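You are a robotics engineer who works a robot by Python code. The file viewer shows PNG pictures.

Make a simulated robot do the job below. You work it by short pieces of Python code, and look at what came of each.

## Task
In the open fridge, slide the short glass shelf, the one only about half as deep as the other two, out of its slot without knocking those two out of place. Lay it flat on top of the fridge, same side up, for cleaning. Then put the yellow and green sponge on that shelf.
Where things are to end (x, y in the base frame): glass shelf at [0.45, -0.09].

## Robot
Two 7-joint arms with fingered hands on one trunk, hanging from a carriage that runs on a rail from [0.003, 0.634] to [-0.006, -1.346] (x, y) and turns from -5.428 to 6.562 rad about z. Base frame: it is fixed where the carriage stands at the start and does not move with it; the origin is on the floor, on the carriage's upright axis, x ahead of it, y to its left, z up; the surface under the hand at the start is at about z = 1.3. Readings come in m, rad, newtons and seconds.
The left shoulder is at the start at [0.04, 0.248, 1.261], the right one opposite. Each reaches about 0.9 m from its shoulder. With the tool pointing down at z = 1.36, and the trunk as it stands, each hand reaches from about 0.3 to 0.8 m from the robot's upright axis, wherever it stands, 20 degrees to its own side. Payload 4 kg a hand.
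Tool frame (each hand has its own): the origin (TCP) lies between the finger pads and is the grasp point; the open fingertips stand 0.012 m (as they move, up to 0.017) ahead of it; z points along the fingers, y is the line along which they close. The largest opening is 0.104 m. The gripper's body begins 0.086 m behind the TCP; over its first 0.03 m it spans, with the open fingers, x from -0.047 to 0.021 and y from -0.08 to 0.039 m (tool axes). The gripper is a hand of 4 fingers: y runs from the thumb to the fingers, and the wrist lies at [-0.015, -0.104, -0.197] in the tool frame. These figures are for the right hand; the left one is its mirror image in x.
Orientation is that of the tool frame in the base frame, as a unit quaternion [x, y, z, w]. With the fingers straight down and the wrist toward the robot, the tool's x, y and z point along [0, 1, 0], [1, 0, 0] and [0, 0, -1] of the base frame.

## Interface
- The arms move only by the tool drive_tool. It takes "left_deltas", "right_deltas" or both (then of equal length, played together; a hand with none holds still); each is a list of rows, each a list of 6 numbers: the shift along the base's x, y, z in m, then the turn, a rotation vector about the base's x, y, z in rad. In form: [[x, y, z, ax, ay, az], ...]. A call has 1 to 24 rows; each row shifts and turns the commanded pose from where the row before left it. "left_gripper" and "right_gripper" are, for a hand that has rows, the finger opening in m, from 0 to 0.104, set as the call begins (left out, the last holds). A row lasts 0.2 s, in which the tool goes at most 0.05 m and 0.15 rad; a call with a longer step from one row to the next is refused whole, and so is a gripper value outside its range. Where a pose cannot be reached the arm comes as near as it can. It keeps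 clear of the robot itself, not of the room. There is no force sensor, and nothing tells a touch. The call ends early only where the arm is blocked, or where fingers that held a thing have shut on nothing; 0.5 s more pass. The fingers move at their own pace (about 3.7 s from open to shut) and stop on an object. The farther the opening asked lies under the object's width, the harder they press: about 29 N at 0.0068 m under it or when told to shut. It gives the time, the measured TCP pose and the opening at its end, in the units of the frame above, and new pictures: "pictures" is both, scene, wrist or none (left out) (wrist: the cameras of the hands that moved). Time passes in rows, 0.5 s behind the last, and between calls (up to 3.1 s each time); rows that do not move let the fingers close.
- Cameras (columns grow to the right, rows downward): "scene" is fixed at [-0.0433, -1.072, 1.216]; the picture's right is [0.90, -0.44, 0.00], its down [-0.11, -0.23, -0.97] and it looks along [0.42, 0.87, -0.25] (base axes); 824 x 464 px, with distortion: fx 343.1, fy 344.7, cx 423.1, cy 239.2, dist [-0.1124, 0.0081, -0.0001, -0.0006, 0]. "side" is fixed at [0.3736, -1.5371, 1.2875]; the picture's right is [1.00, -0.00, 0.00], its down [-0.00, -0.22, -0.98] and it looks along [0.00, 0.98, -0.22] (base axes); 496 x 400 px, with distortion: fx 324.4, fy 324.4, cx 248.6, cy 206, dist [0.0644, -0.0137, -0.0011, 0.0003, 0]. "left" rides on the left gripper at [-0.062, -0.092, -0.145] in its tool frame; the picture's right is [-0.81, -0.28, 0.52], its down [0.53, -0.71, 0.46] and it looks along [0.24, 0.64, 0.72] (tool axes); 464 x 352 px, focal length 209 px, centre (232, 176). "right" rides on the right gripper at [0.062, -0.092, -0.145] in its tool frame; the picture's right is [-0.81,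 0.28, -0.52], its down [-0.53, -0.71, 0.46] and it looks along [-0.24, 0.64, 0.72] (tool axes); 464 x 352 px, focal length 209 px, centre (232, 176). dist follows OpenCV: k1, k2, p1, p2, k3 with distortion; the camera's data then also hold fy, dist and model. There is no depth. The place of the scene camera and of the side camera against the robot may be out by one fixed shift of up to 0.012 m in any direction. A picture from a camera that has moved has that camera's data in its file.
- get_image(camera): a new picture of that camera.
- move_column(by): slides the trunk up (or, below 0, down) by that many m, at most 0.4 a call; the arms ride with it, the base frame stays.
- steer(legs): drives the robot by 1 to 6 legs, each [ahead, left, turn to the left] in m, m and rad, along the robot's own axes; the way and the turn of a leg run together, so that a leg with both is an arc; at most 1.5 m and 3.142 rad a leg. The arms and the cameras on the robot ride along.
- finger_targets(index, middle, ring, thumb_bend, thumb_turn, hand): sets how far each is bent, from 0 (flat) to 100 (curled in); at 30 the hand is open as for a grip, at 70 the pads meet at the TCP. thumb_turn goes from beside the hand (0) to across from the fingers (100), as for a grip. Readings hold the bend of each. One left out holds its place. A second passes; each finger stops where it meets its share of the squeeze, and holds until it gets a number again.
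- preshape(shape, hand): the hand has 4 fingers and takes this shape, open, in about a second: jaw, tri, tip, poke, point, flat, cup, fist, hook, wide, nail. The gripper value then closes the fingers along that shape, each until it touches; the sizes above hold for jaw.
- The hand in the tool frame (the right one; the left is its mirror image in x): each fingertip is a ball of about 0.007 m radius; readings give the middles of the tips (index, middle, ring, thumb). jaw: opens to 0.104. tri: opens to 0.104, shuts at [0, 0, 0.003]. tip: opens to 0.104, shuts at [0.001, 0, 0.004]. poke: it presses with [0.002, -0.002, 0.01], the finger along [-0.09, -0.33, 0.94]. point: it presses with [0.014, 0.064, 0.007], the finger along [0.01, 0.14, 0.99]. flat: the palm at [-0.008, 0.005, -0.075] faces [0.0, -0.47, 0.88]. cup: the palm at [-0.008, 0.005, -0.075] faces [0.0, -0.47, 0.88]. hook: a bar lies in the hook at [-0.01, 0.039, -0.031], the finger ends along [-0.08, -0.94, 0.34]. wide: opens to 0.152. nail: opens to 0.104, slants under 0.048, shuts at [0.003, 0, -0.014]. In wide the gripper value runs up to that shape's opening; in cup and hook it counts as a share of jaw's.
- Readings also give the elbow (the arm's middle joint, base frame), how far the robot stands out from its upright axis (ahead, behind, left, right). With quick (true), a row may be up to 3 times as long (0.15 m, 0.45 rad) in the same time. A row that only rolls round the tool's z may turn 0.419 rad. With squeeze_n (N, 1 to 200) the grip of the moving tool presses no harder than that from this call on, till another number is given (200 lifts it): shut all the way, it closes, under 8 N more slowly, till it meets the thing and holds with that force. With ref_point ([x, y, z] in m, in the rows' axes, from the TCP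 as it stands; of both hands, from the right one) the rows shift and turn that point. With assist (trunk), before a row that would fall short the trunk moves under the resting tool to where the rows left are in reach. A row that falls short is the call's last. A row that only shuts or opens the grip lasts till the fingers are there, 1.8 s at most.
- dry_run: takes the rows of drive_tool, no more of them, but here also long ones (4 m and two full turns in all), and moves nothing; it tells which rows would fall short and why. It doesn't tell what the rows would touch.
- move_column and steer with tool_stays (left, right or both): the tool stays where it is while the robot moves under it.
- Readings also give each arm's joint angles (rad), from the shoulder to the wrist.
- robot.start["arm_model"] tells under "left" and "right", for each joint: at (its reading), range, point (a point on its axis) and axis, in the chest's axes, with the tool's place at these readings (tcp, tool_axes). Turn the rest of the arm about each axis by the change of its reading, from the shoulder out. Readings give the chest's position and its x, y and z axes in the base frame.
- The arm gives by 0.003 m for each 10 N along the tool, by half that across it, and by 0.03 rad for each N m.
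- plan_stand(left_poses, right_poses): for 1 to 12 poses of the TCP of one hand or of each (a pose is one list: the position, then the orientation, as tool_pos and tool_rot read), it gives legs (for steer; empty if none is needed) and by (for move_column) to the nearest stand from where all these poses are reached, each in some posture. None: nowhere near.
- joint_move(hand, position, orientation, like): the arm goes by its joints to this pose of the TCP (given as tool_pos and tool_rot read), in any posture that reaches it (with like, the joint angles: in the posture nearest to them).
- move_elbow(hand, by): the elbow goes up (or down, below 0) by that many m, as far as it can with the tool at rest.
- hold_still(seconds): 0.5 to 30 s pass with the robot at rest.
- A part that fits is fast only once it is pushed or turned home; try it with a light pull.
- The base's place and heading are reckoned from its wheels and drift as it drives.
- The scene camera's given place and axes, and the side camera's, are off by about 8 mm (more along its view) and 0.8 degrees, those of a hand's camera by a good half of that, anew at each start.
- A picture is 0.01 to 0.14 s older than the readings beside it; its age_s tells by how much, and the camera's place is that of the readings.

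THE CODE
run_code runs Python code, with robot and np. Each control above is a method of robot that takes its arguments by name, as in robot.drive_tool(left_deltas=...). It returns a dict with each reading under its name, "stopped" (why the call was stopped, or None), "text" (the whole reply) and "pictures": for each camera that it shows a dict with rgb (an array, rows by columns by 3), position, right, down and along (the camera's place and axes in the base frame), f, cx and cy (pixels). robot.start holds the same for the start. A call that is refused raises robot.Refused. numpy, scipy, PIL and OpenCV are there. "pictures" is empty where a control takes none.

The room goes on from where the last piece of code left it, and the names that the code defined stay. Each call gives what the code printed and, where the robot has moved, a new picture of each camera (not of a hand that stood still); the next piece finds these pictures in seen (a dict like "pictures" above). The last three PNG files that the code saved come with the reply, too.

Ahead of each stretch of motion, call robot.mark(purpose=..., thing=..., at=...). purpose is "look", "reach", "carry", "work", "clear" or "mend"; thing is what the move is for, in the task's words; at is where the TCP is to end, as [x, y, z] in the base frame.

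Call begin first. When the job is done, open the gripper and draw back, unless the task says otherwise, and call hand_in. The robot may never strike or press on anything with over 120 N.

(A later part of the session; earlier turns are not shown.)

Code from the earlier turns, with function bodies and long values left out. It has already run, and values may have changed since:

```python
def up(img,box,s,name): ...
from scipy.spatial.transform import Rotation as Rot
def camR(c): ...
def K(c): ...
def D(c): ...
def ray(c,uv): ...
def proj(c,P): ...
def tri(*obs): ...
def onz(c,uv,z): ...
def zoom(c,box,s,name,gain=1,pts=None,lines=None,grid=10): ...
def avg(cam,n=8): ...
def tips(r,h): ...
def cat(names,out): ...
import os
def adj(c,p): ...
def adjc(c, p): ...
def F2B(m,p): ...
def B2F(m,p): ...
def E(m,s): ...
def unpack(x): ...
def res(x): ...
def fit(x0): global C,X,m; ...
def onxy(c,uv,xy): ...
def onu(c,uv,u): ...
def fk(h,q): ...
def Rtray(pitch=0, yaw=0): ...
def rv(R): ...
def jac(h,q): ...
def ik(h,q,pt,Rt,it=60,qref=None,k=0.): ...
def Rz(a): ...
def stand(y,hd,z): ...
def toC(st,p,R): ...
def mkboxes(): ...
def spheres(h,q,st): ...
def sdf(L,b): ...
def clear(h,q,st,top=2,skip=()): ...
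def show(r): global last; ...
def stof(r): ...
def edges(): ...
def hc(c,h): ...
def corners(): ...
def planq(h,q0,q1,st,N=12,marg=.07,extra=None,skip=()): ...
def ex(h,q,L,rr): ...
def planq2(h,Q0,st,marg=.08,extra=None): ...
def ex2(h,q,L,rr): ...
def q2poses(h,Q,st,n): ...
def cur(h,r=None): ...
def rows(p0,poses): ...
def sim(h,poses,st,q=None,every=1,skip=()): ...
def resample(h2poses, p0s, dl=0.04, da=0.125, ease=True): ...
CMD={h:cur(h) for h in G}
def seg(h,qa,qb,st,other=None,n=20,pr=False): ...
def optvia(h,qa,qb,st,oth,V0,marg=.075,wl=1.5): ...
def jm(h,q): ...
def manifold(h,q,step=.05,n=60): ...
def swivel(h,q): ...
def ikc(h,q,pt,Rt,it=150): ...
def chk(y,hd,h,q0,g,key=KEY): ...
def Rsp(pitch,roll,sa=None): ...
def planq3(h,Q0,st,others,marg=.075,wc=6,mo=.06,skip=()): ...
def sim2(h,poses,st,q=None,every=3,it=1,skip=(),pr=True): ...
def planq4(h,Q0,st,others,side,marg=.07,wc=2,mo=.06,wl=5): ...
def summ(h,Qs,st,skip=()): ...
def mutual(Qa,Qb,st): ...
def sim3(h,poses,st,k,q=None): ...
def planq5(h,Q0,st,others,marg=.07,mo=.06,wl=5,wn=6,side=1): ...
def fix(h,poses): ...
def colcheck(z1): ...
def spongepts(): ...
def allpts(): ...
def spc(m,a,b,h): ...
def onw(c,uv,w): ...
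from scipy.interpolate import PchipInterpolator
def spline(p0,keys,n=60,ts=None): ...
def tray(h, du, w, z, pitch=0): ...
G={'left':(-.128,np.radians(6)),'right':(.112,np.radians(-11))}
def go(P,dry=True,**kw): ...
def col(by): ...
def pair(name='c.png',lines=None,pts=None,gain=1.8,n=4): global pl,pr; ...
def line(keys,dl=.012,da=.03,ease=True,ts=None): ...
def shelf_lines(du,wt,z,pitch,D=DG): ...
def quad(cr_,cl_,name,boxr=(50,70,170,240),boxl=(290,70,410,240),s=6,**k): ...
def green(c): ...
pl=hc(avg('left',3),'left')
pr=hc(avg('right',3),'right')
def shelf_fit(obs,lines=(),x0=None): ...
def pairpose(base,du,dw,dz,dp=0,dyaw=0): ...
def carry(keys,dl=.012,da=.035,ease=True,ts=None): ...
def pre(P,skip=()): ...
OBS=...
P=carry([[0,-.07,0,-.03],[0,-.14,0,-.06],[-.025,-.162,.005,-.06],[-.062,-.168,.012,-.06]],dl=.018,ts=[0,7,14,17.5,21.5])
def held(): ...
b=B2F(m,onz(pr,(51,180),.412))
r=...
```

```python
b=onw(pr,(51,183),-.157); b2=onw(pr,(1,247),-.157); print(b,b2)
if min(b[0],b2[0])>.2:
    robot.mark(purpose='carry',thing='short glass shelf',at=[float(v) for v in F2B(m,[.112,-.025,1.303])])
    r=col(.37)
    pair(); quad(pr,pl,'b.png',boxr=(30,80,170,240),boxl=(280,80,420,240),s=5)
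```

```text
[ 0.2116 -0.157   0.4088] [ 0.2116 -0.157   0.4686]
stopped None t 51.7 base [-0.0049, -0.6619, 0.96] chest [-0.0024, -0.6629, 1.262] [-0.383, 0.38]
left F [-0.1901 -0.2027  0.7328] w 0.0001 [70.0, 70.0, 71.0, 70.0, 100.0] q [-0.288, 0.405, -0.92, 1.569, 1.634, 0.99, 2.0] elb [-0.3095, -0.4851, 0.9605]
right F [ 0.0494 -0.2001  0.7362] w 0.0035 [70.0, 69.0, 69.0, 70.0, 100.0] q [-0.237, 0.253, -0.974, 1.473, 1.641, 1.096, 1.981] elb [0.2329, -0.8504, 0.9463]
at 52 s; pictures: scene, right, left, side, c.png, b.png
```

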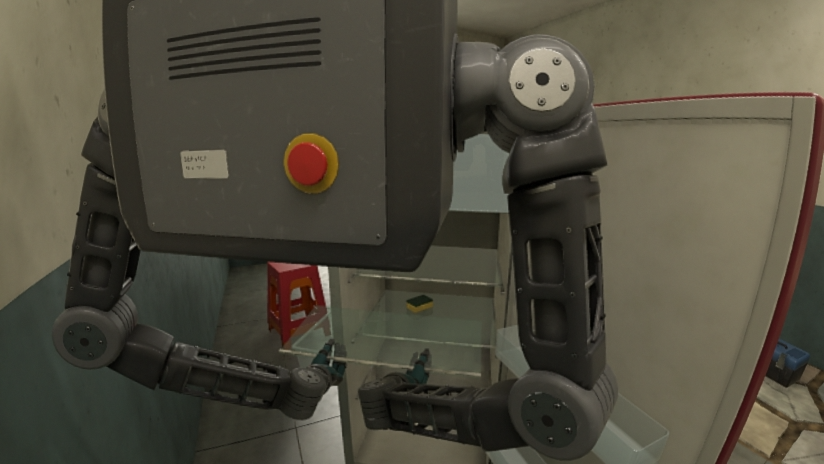

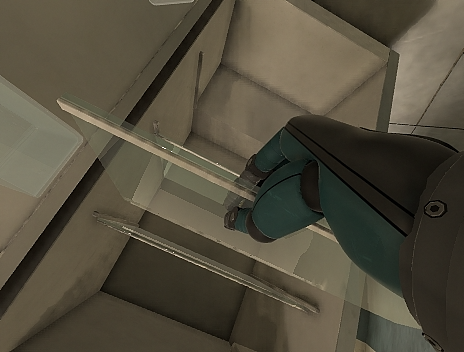

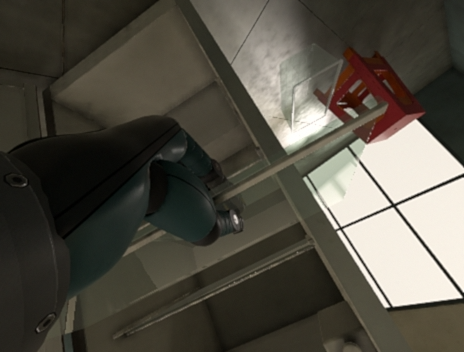

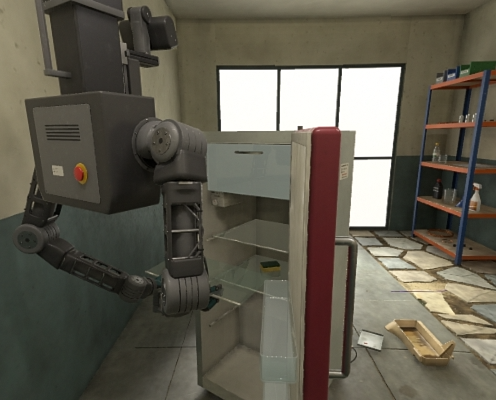

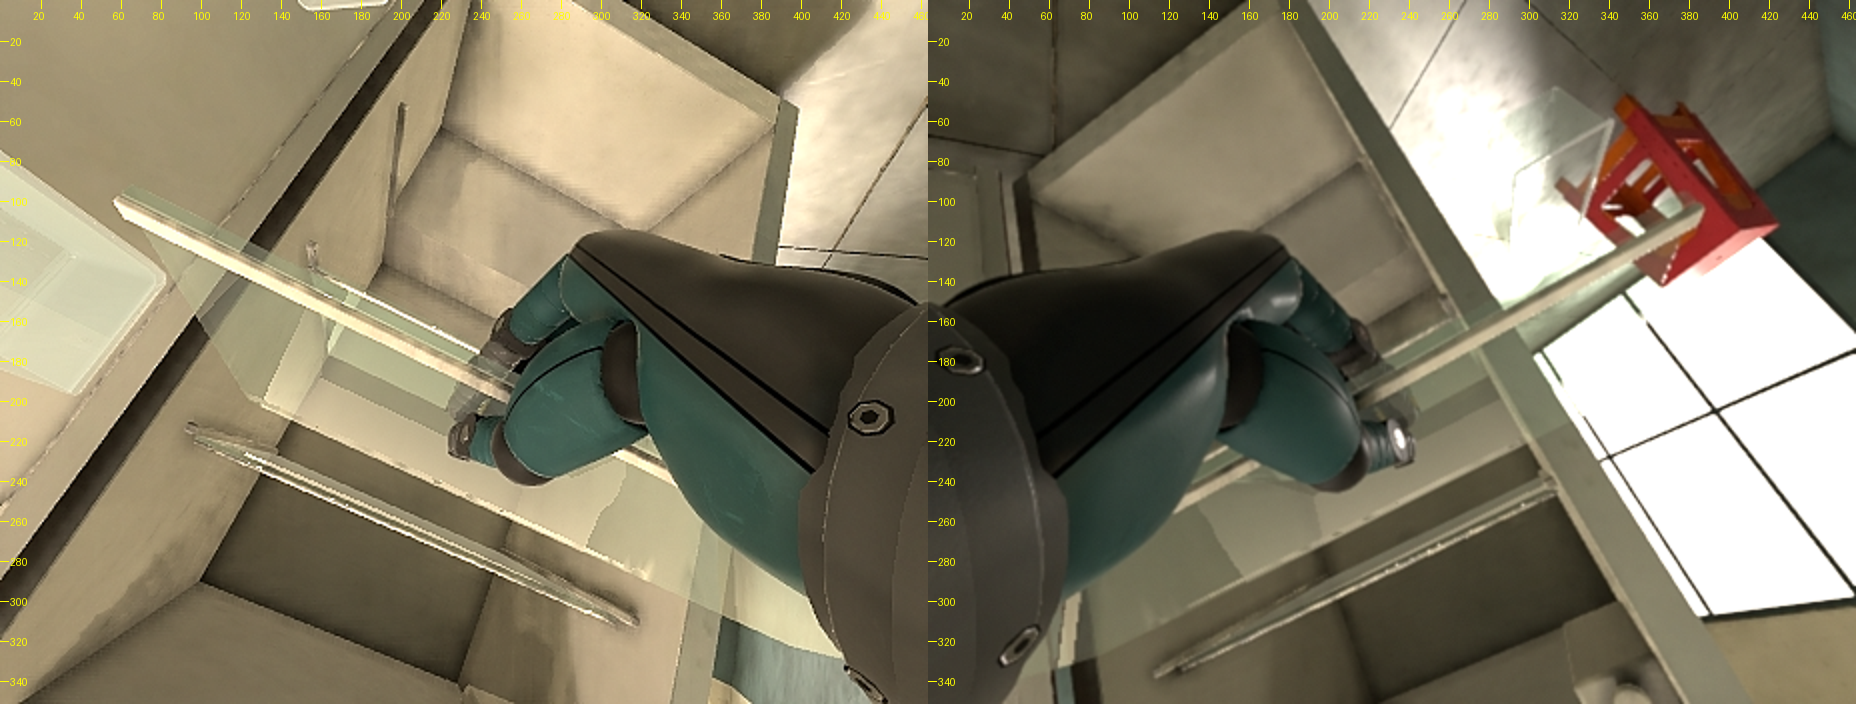

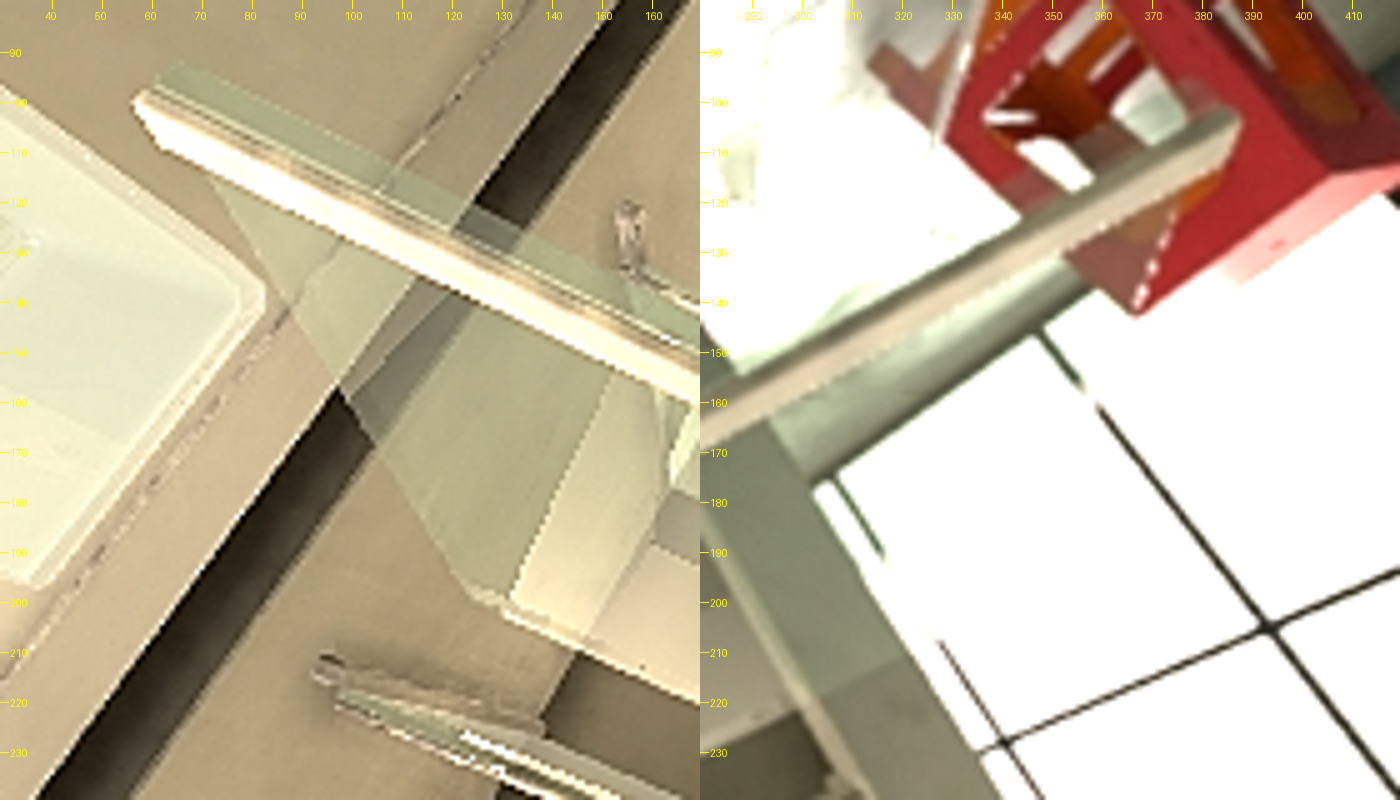

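```python
r=col(.372)
for k,uv,z in[('gasket',(129.5,300.3),1.295),('red inner',(132.5,300),1.305),('red corner',(135,296),1.305),('pin',(144.5,299),1.32),('pin edge',(140.5,298),1.32),('red far',(130,351),1.305)]: print(k,B2F(m,onz(C['cr1'],uv,z)))
print('goal',B2F(m,[.45,-.09,1.3]))
pair(); x=held()
print({h:B2F(m,CMD[h][0]) for h in G})
P=carry([[.03,.008,.12,0],[.048,.016,.195,0],[.053,.05,.218,0],[.053,.12,.218,-.02],[.053,.16,.216,-.04]],dl=.025,ts=[0,12,20,24,31,35]); o=pre(P)
for h in G: print(o[h].max(0),o[h].min(0))
print(robot.dry_run(**{h+'_deltas':rows(CMD[h],P[h]) for h in G})['text'])
```

```text
stopped None t 56.9 base [-0.0049, -0.6619, 0.96] chest [-0.003, -0.6633, 1.6324] [-0.755, 0.008]
left F [-0.1885 -0.202   1.1046] w 0.0001 [70.0, 70.0, 70.0, 70.0, 100.0] q [-0.288, 0.407, -0.922, 1.573, 1.639, 0.991, 1.995] elb [-0.3089, -0.4863, 1.3299]
right F [ 0.0511 -0.2005  1.1069] w 0.0025 [70.0, 70.0, 70.0, 70.0, 100.0] q [-0.237, 0.255, -0.974, 1.477, 1.641, 1.094, 1.983] elb [0.2381, -0.8503, 1.3163]
gasket [ 0.2463 -0.0424  1.295 ]
red inner [ 0.2503 -0.0406  1.305 ]
red corner [ 0.2511 -0.0324  1.305 ]
pin [ 0.2699 -0.0322  1.32  ]
pin edge [ 0.2613 -0.0332  1.32  ]
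red far [ 0.2927 -0.1172  1.305 ]
goal [-0.0006  0.1736  1.3   ]
front centre F [-0.0595 -0.257   1.1047] rot (x>0 rear up) [0.1302 0.0104 0.0136] res 0.86
{'LT': array([-0.3012, -0.2609,  1.11  ]), 'RT': array([ 0.1822, -0.254 ,  1.1054]), 'LR': array([-0.3039, -0.0541,  1.1341]), 'RR': array([ 0.1795, -0.0472,  1.1295])}
centre base [ 0.2131 -0.324   1.1182]
left tcp in shelf [-0.1282  0.0562 -0.0087]
right tcp in shelf [ 0.1114  0.0549 -0.0039]
{'left': array([-0.189 , -0.2004,  1.1067]), 'right': array([ 0.051 , -0.2006,  1.1067])}
17 left ([('top', (0.012, 'tip')), ('wall', (0.051, 'elbow')), ('freezer', (0.062, 'tip')), ('lwall', (0.096, 'tip'))], array([-0.07,  0.2 , -0.71,  2.  ,  2.28,  1.02,  1.05]), np.float64(0.08))
17 right ([('top', (0.01, 'tip')), ('freezer', (0.06, 'tip')), ('door', (0.127, 'tip')), ('rwall', (0.127, 'tip'))], array([-0.08,  0.29, -0.65,  2.05,  2.32,  1.05,  1.12]), np.float64(0.1))
mutual 0.0761103439875771
[-0.0681  0.4159 -0.708   2.1977  2.2815  1.0481  1.9687] [-0.4155  0.1971 -0.9067  1.6093  1.6455  0.9779  1.0479]
[-0.0848  0.4193 -0.651   2.2589  2.323   1.085   1.9481] [-0.4355  0.2589 -0.9556  1.5143  1.65    1.0495  1.1185]
every row is in reach
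left fingertips at the last pose, as now bent (base frame): [[0.214, -0.181, 1.318], [0.228, -0.189, 1.317], [0.241, -0.202, 1.317], [0.216, -0.188, 1.331]]
right fingertips at the last pose, as now bent (base frame): [[0.424, -0.33, 1.317], [0.408, -0.314, 1.317], [0.394, -0.304, 1.316], [0.413, -0.326, 1.33]]
at 57 s; pictures: scene, right, left, side, c.png
```

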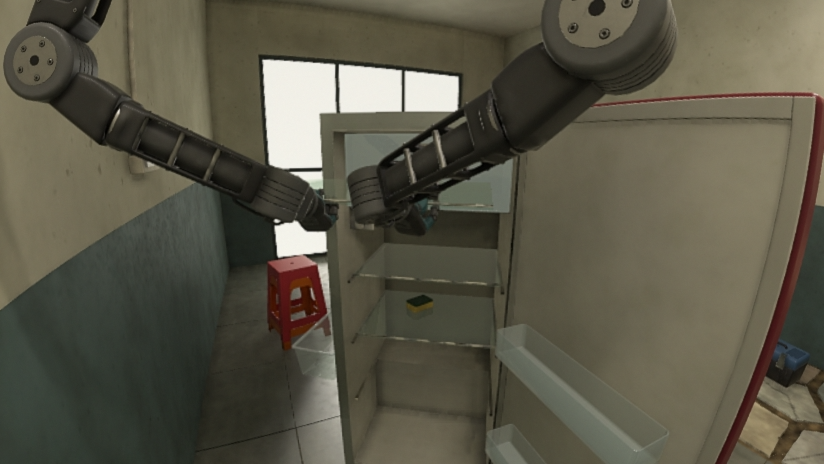

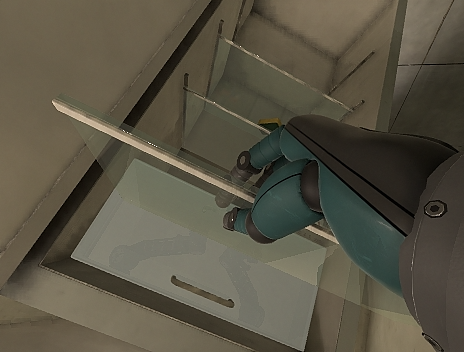

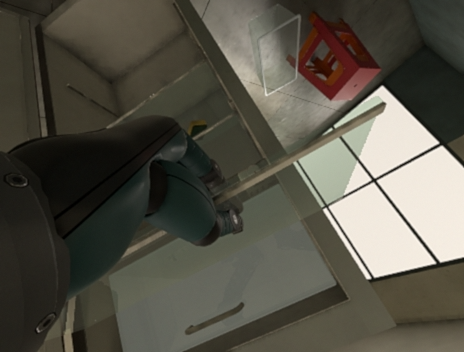

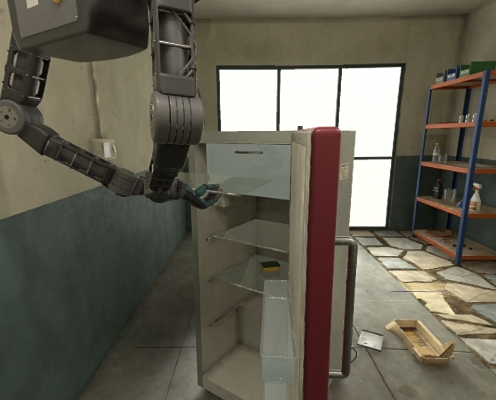

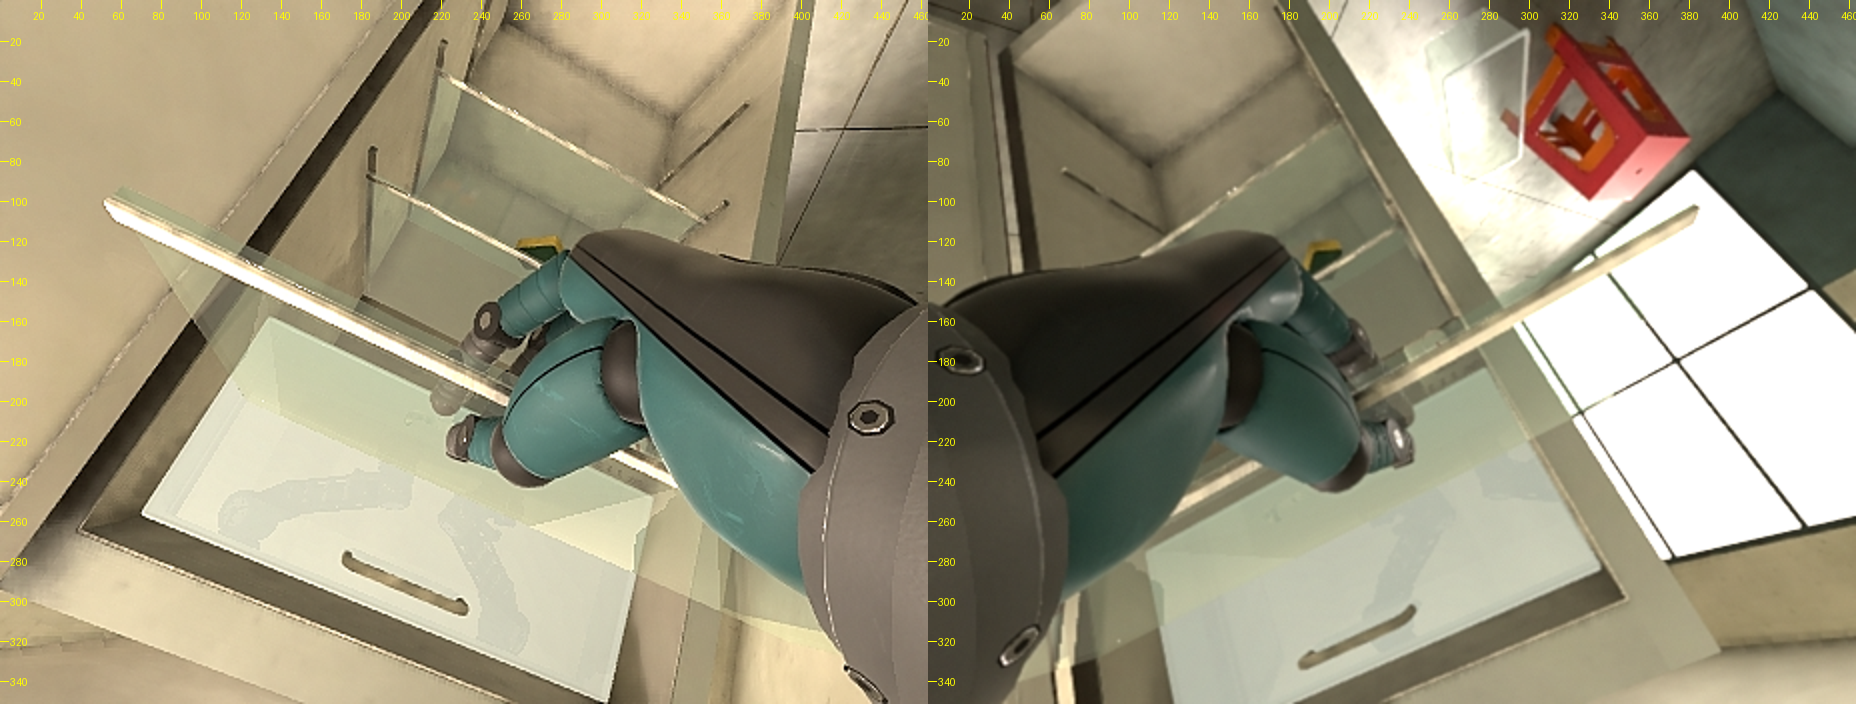

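```python
for h in G: print(last[h+'_fingertips'])
quad(pr,pl,'b.png',boxr=(30,80,170,240),boxl=(280,80,420,240),s=5)
zoom(pr,(190,130,310,250),6,'c1.png',2);zoom(pl,(280,80,420,240),5,'c2.png',1);cat(['c1.png','c2.png'],'a.png');os.remove('c1.png'); os.remove('c2.png')
zoom(pr,(0,0,464,352),2,'c1.png',1.8,lines=edges()[:8],grid=20);zoom(pl,(0,0,464,352),2,'c2.png',1.8,lines=edges()[:8],grid=20);cat(['c1.png','c2.png'],'c.png');os.remove('c1.png'); os.remove('c2.png')
```

```text
[[-0.0053, 0.0063, 0.0033], [0.0107, 0.0069, 0.0047], [0.0277, 0.0059, -0.0012], [0.0012, -0.0084, 0.0031]]
[[0.013, 0.0072, 0.0028], [-0.0111, 0.0093, 0.0032], [-0.028, 0.009, -0.0007], [-0.0004, -0.0071, 0.0015]]
at 57 s; pictures: b.png, a.png, c.png
```

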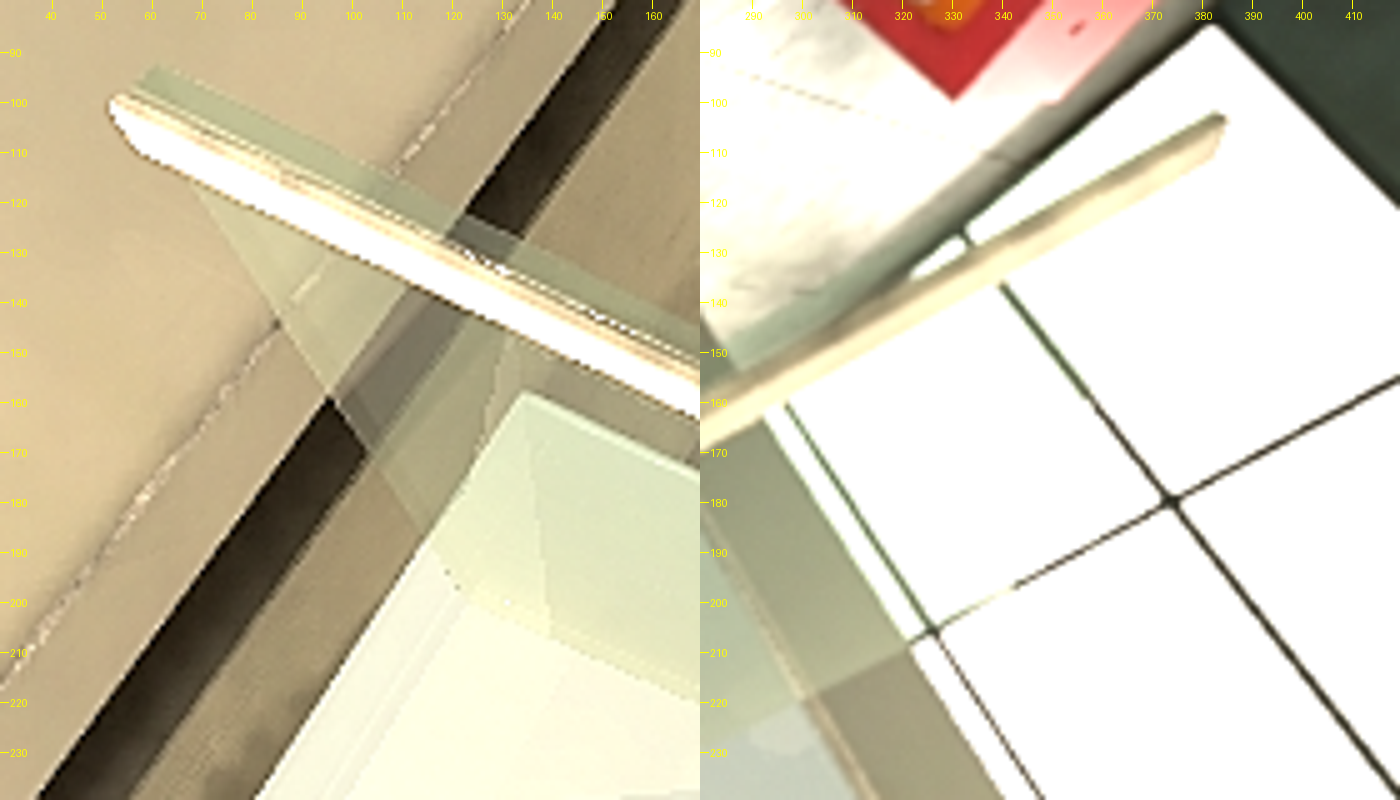

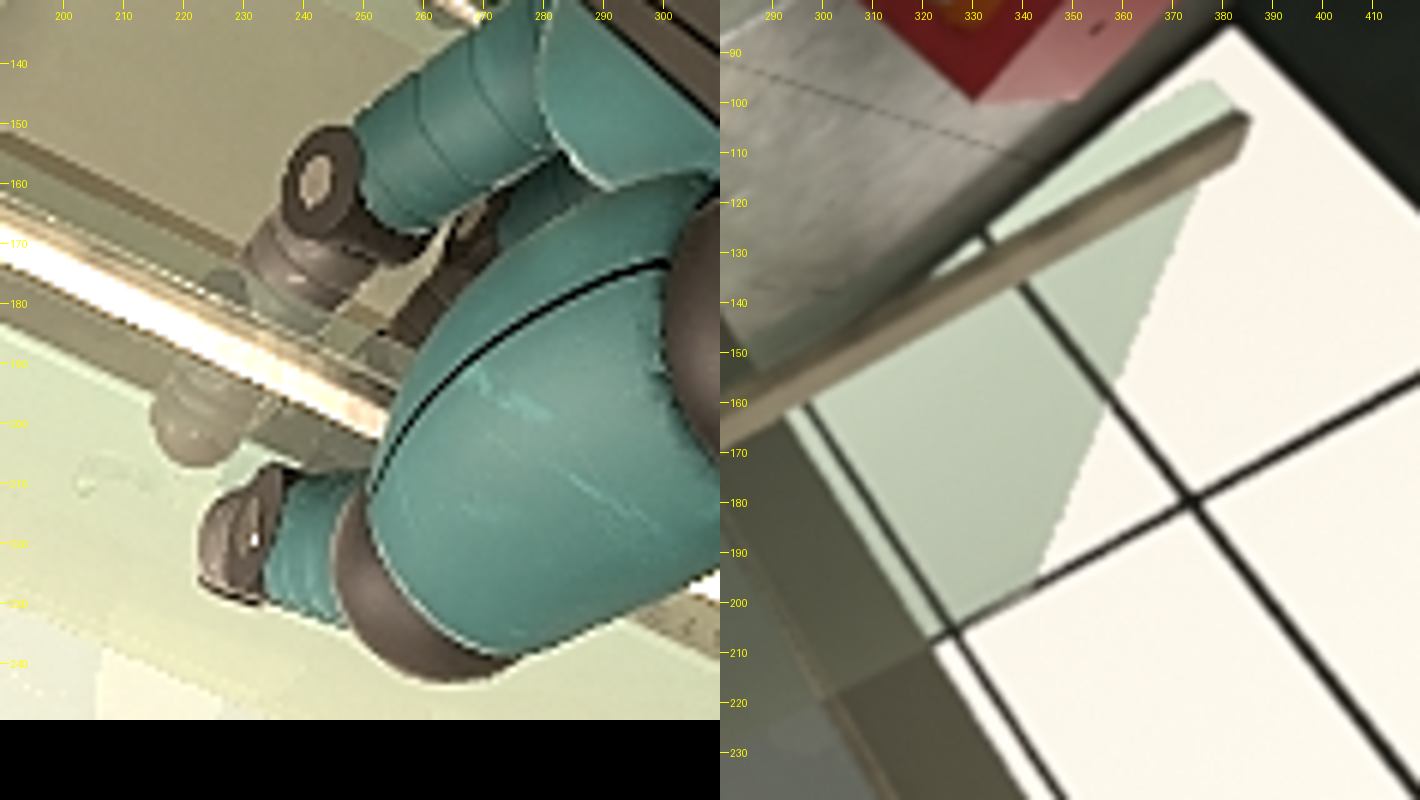

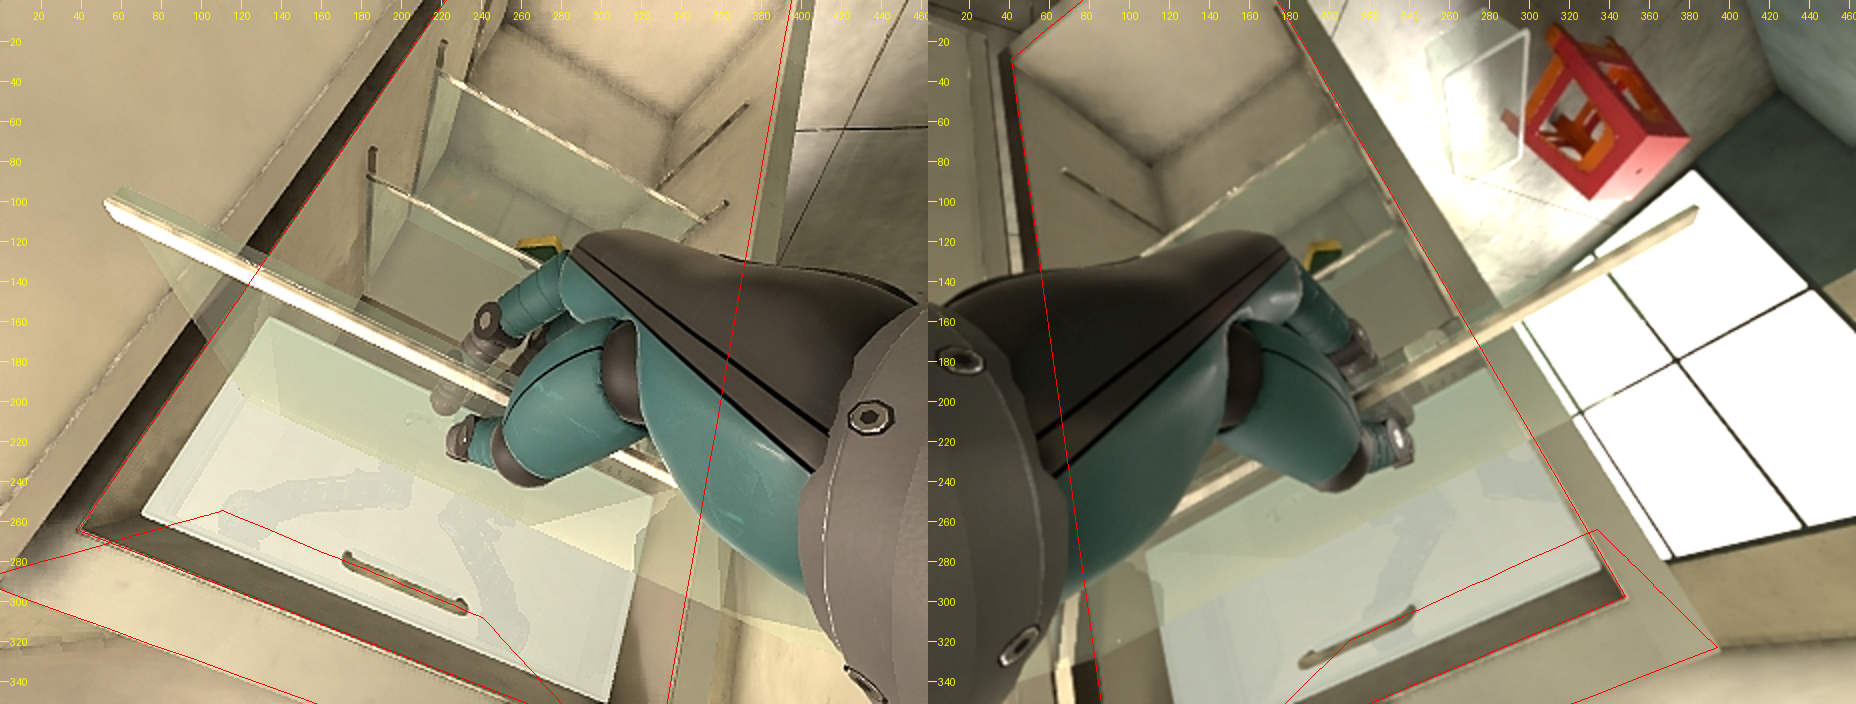

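```python
OBS=[('r','RT',(51,100.3)),('r','RB',(61,92.3)),('r','RR',(122.3,198.5)),('l','LT',(385.7,103.3)),('l','LB',(377,95)),('l','LR',(342.5,198))]
x=held()
du=-.008-x[0]
P=carry([[.55*du,.006,.12,0],[.9*du,.014,.195,0],[du,.05,.220,0],[du,.12,.220,-.01],[du,.16,.217,-.03]],dl=.022,ts=[0,12,20,24,31,35]); o=pre(P)
r=go(P)
for h in G: print(r[h+'_fingertips'])
pair(lines=edges()[:4],gain=1.4)
zoom(pr,(30,80,170,240),5,'c1.png',1.5);zoom(pl,(280,80,420,240),5,'c2.png',1.5);cat(['c1.png','c2.png'],'a.png');os.remove('c1.png'); os.remove('c2.png')
```

```text
front centre F [-0.0589 -0.258   1.1059] rot (x>0 rear up) [0.1148 0.0028 0.0113] res 0.67
{'LT': array([-0.3007, -0.2611,  1.1094]), 'RT': array([ 0.1828, -0.2556,  1.1084]), 'LR': array([-0.303 , -0.054 ,  1.1303]), 'RR': array([ 0.1805, -0.0485,  1.1293])}
centre base [ 0.2133 -0.3251  1.1179]
left tcp in shelf [-0.1289  0.0569 -0.0082]
right tcp in shelf [ 0.1107  0.056  -0.0053]
19 left ([('top', (0.011, 'tip')), ('wall', (0.049, 'elbow')), ('freezer', (0.062, 'tip')), ('lwall', (0.094, 'tip'))], array([-0.07,  0.2 , -0.71,  2.  ,  2.27,  1.01,  1.06]), np.float64(0.07))
19 right ([('top', (0.009, 'tip')), ('freezer', (0.06, 'tip')), ('door', (0.129, 'tip')), ('rwall', (0.129, 'tip'))], array([-0.09,  0.28, -0.65,  2.05,  2.31,  1.04,  1.13]), np.float64(0.09))
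mutual 0.07611060794723079
stopped None t 61.1 base [-0.0049, -0.6619, 0.96] chest [-0.003, -0.6632, 1.6325] [-0.755, 0.008]
left F [-0.1389 -0.0411  1.3238] w 0.0001 [70.0, 70.0, 70.0, 70.0, 100.0] q [-0.054, 0.223, -0.731, 2.004, 2.281, 1.035, 1.07] elb [-0.2235, -0.4545, 1.3117]
right F [ 0.1013 -0.0404  1.3255] w 0.0039 [70.0, 69.0, 69.0, 70.0, 100.0] q [-0.054, 0.332, -0.691, 2.051, 2.318, 1.08, 1.169] elb [0.298, -0.8149, 1.321]
left errF [-0.0008 -0.0007  0.0001] [-0.005  0.007 -0.001]
right errF [-0.0007  0.0001  0.0018] [ 0.007 -0.001  0.   ]
[[-0.0053, 0.0063, 0.0033], [0.0107, 0.0069, 0.0047], [0.0277, 0.0059, -0.0012], [0.0012, -0.0084, 0.0031]]
[[0.0035, 0.0078, 0.0027], [-0.0093, 0.0087, 0.0037], [-0.0292, 0.0089, 0.0], [-0.0009, -0.0049, 0.0021]]
at 61 s; pictures: scene, right, left, side, c.png, a.png
```

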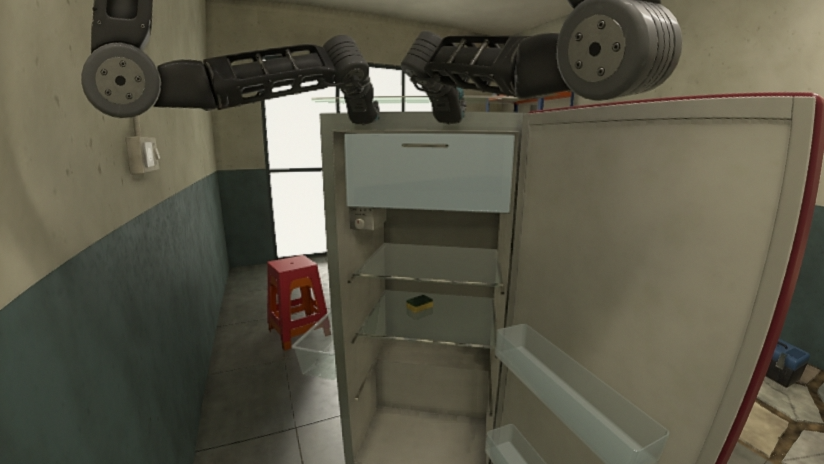

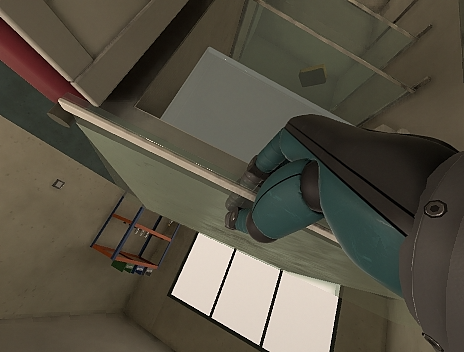

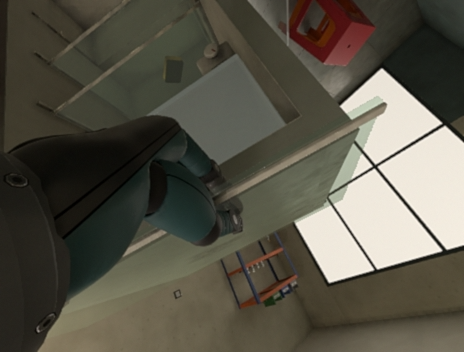

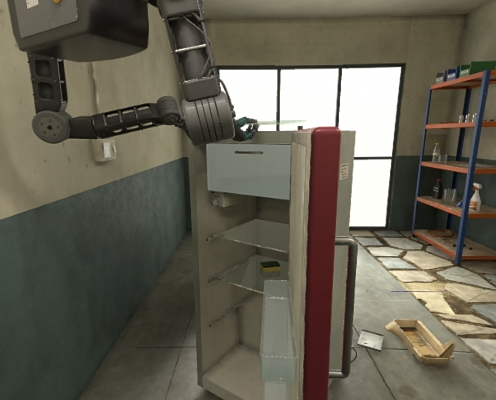

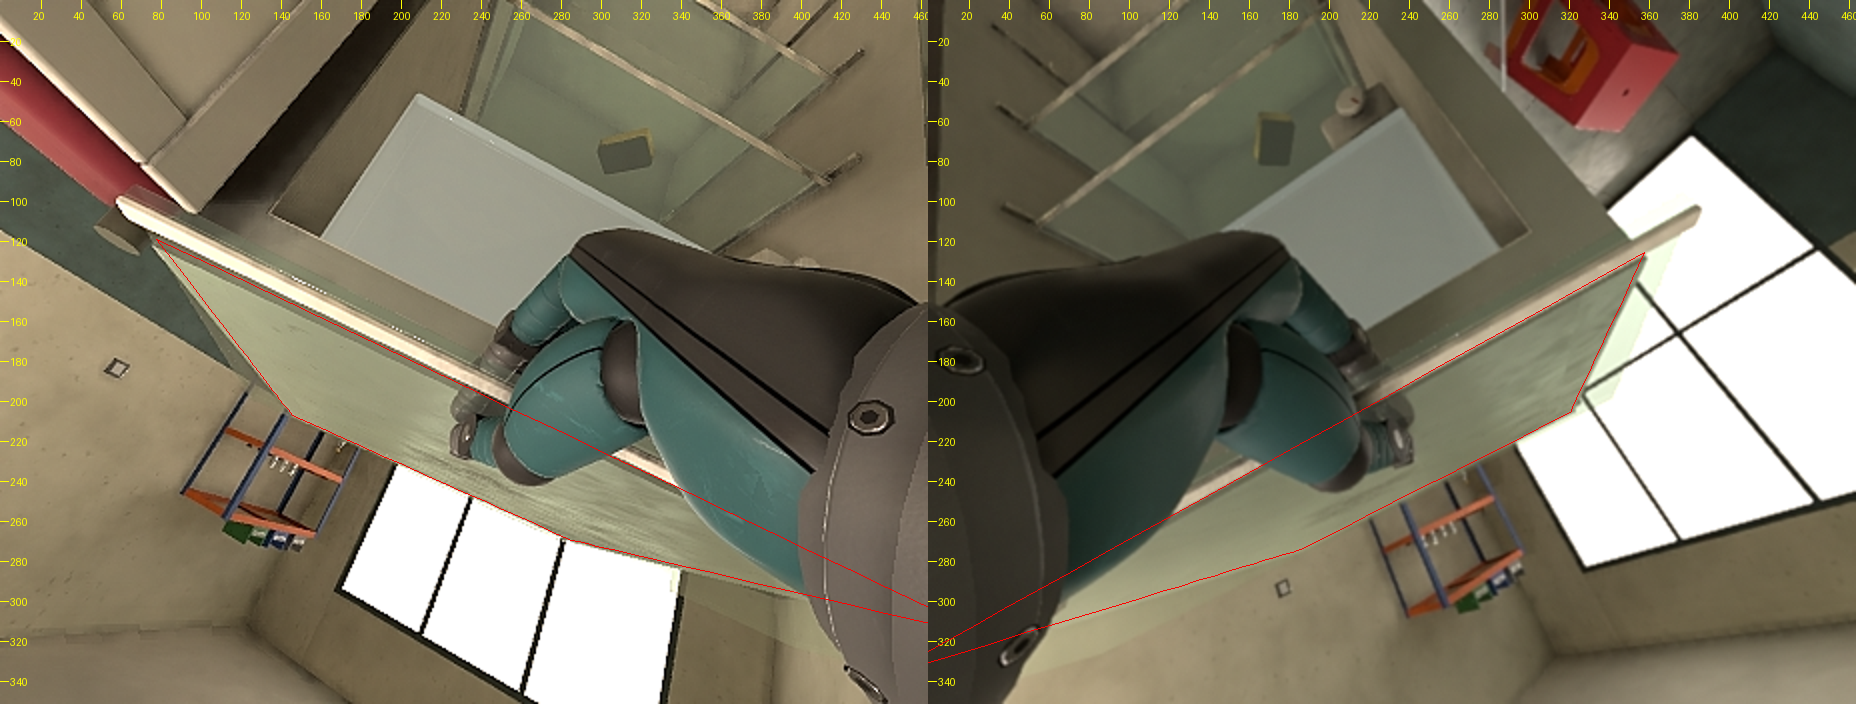

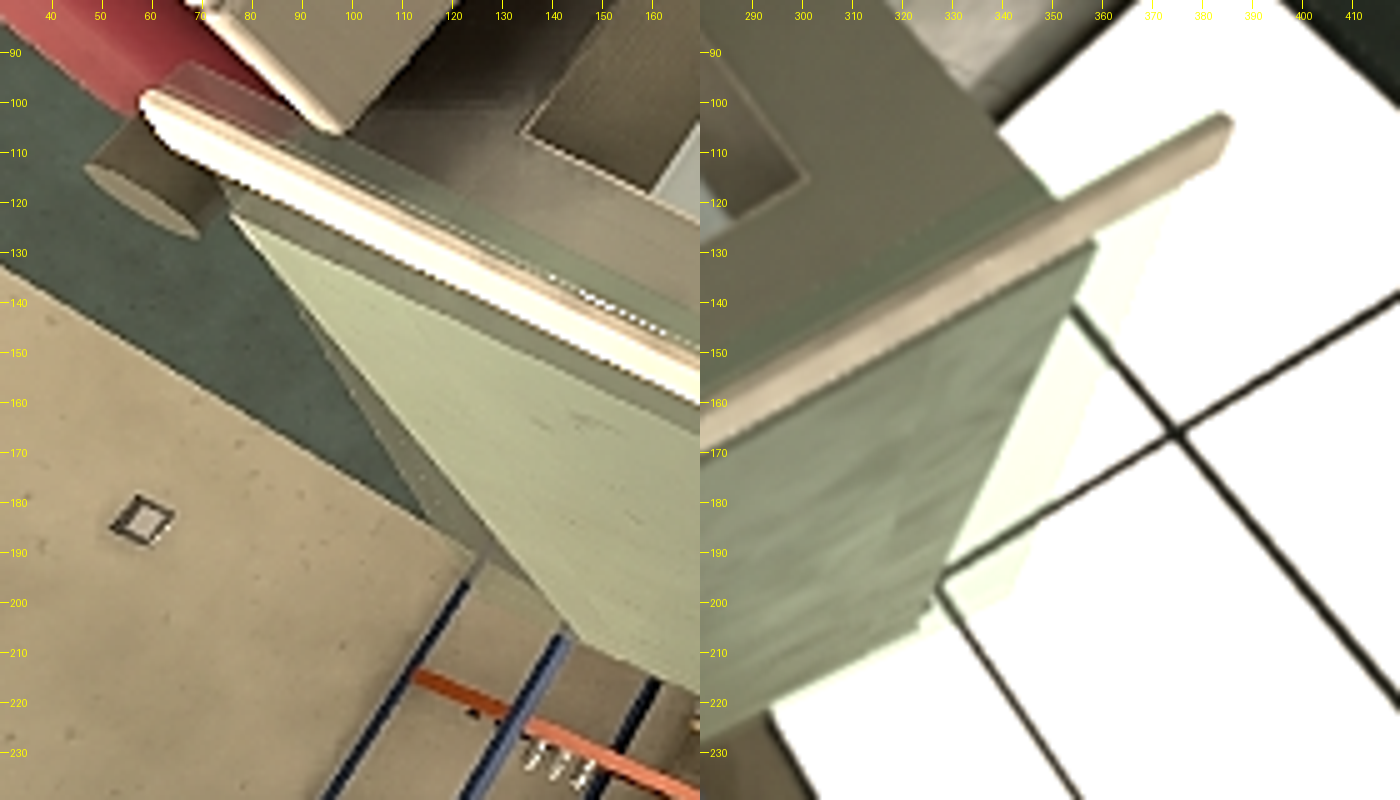

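```python
OBS=[('r','RT',(56.8,99.5)),('r','RB',(67.3,91.3)),('r','RR',(124,199)),('l','LT',(386.5,104)),('l','LR',(342.3,198.3))]
x=held()
print(onw(pr,(75.5,122.3),0),onw(pl,(359.5,128.5),0),onw(pr,(169,167),0), 'gasket corner',B2F(m,onz(pr,(97,106.5),1.297)))
c0=B2F(m,CMD['right'][0]); print(c0)
dw=-.024-c0[1]; dz=1.3035-c0[2]
P=carry([[0,.7*dw,.6*dz,-.10],[0,dw,dz,-.25]],dl=.005,da=.04,ts=[0,1,2]); o=pre(P)
r=go(P)
for h in G: print(r[h+'_fingertips'])
pair(lines=edges()[:4],gain=1.4)
zoom(pr,(30,70,170,240),5,'c1.png',1.5);zoom(pl,(280,70,420,240),5,'c2.png',1.1);cat(['c1.png','c2.png'],'a.png');os.remove('c1.png'); os.remove('c2.png')
zoom(avg('scene',4),(300,60,550,150),6,'b.png',1.3)
```

```text
front centre F [-0.0099 -0.0966  1.3252] rot (x>0 rear up) [0.0914 0.0071 0.0034] res 0.62
{'LT': array([-0.2516, -0.0977,  1.3298]), 'RT': array([ 0.2319, -0.0959,  1.3265]), 'LR': array([-0.2523,  0.1098,  1.3458]), 'RR': array([0.2312, 0.1116, 1.3425])}
centre base [ 0.3468 -0.221   1.3347]
left tcp in shelf [-0.1287  0.0555 -0.0074]
right tcp in shelf [ 0.1114  0.0556 -0.004 ]
[0.2788 0.     1.3043] [-0.2788  0.      1.3034] [0.1773 0.     1.3046] gasket corner [ 0.2458 -0.0433  1.297 ]
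[ 0.1019 -0.0406  1.3237]
10 left ([('top', (0.005, 'tip')), ('freezer', (0.055, 'tip')), ('lwall', (0.093, 'tip'))], array([ 0.04,  0.18, -0.68,  1.99,  2.59,  1.22,  0.86]), np.float64(0.04))
10 right ([('top', (0.003, 'tip')), ('freezer', (0.053, 'tip')), ('rwall', (0.128, 'tip'))], array([ 0.03,  0.27, -0.64,  2.03,  2.62,  1.25,  0.93]), np.float64(0.04))
mutual 0.07611237447519745
stopped None t 63.6 base [-0.0049, -0.6619, 0.96] chest [-0.003, -0.6633, 1.6324] [-0.755, 0.008]
left F [-0.1381 -0.0269  1.3024] w 0.0001 [70.0, 70.0, 70.0, 70.0, 100.0] q [0.028, 0.171, -0.684, 1.991, 2.578, 1.218, 0.857] elb [-0.1944, -0.4386, 1.3079]
right F [ 0.1023 -0.0248  1.3053] w 0.003 [69.0, 69.0, 69.0, 71.0, 100.0] q [0.038, 0.284, -0.651, 2.042, 2.623, 1.265, 0.944] elb [0.3029, -0.7855, 1.3169]
left errF [ 0.     -0.003  -0.0011] [-0.003  0.    -0.001]
right errF [ 0.0004 -0.0008  0.0018] [ 0.004  0.001 -0.002]
[[-0.0053, 0.0063, 0.0033], [0.0091, 0.0067, 0.004], [0.0264, 0.0068, 0.0003], [0.0, -0.0082, 0.0018]]
[[0.0079, 0.009, 0.004], [-0.0112, 0.0101, 0.0026], [-0.0281, 0.0102, -0.0014], [-0.0003, -0.0051, 0.0013]]
at 64 s; pictures: scene, right, left, side, c.png, a.png, b.png
```

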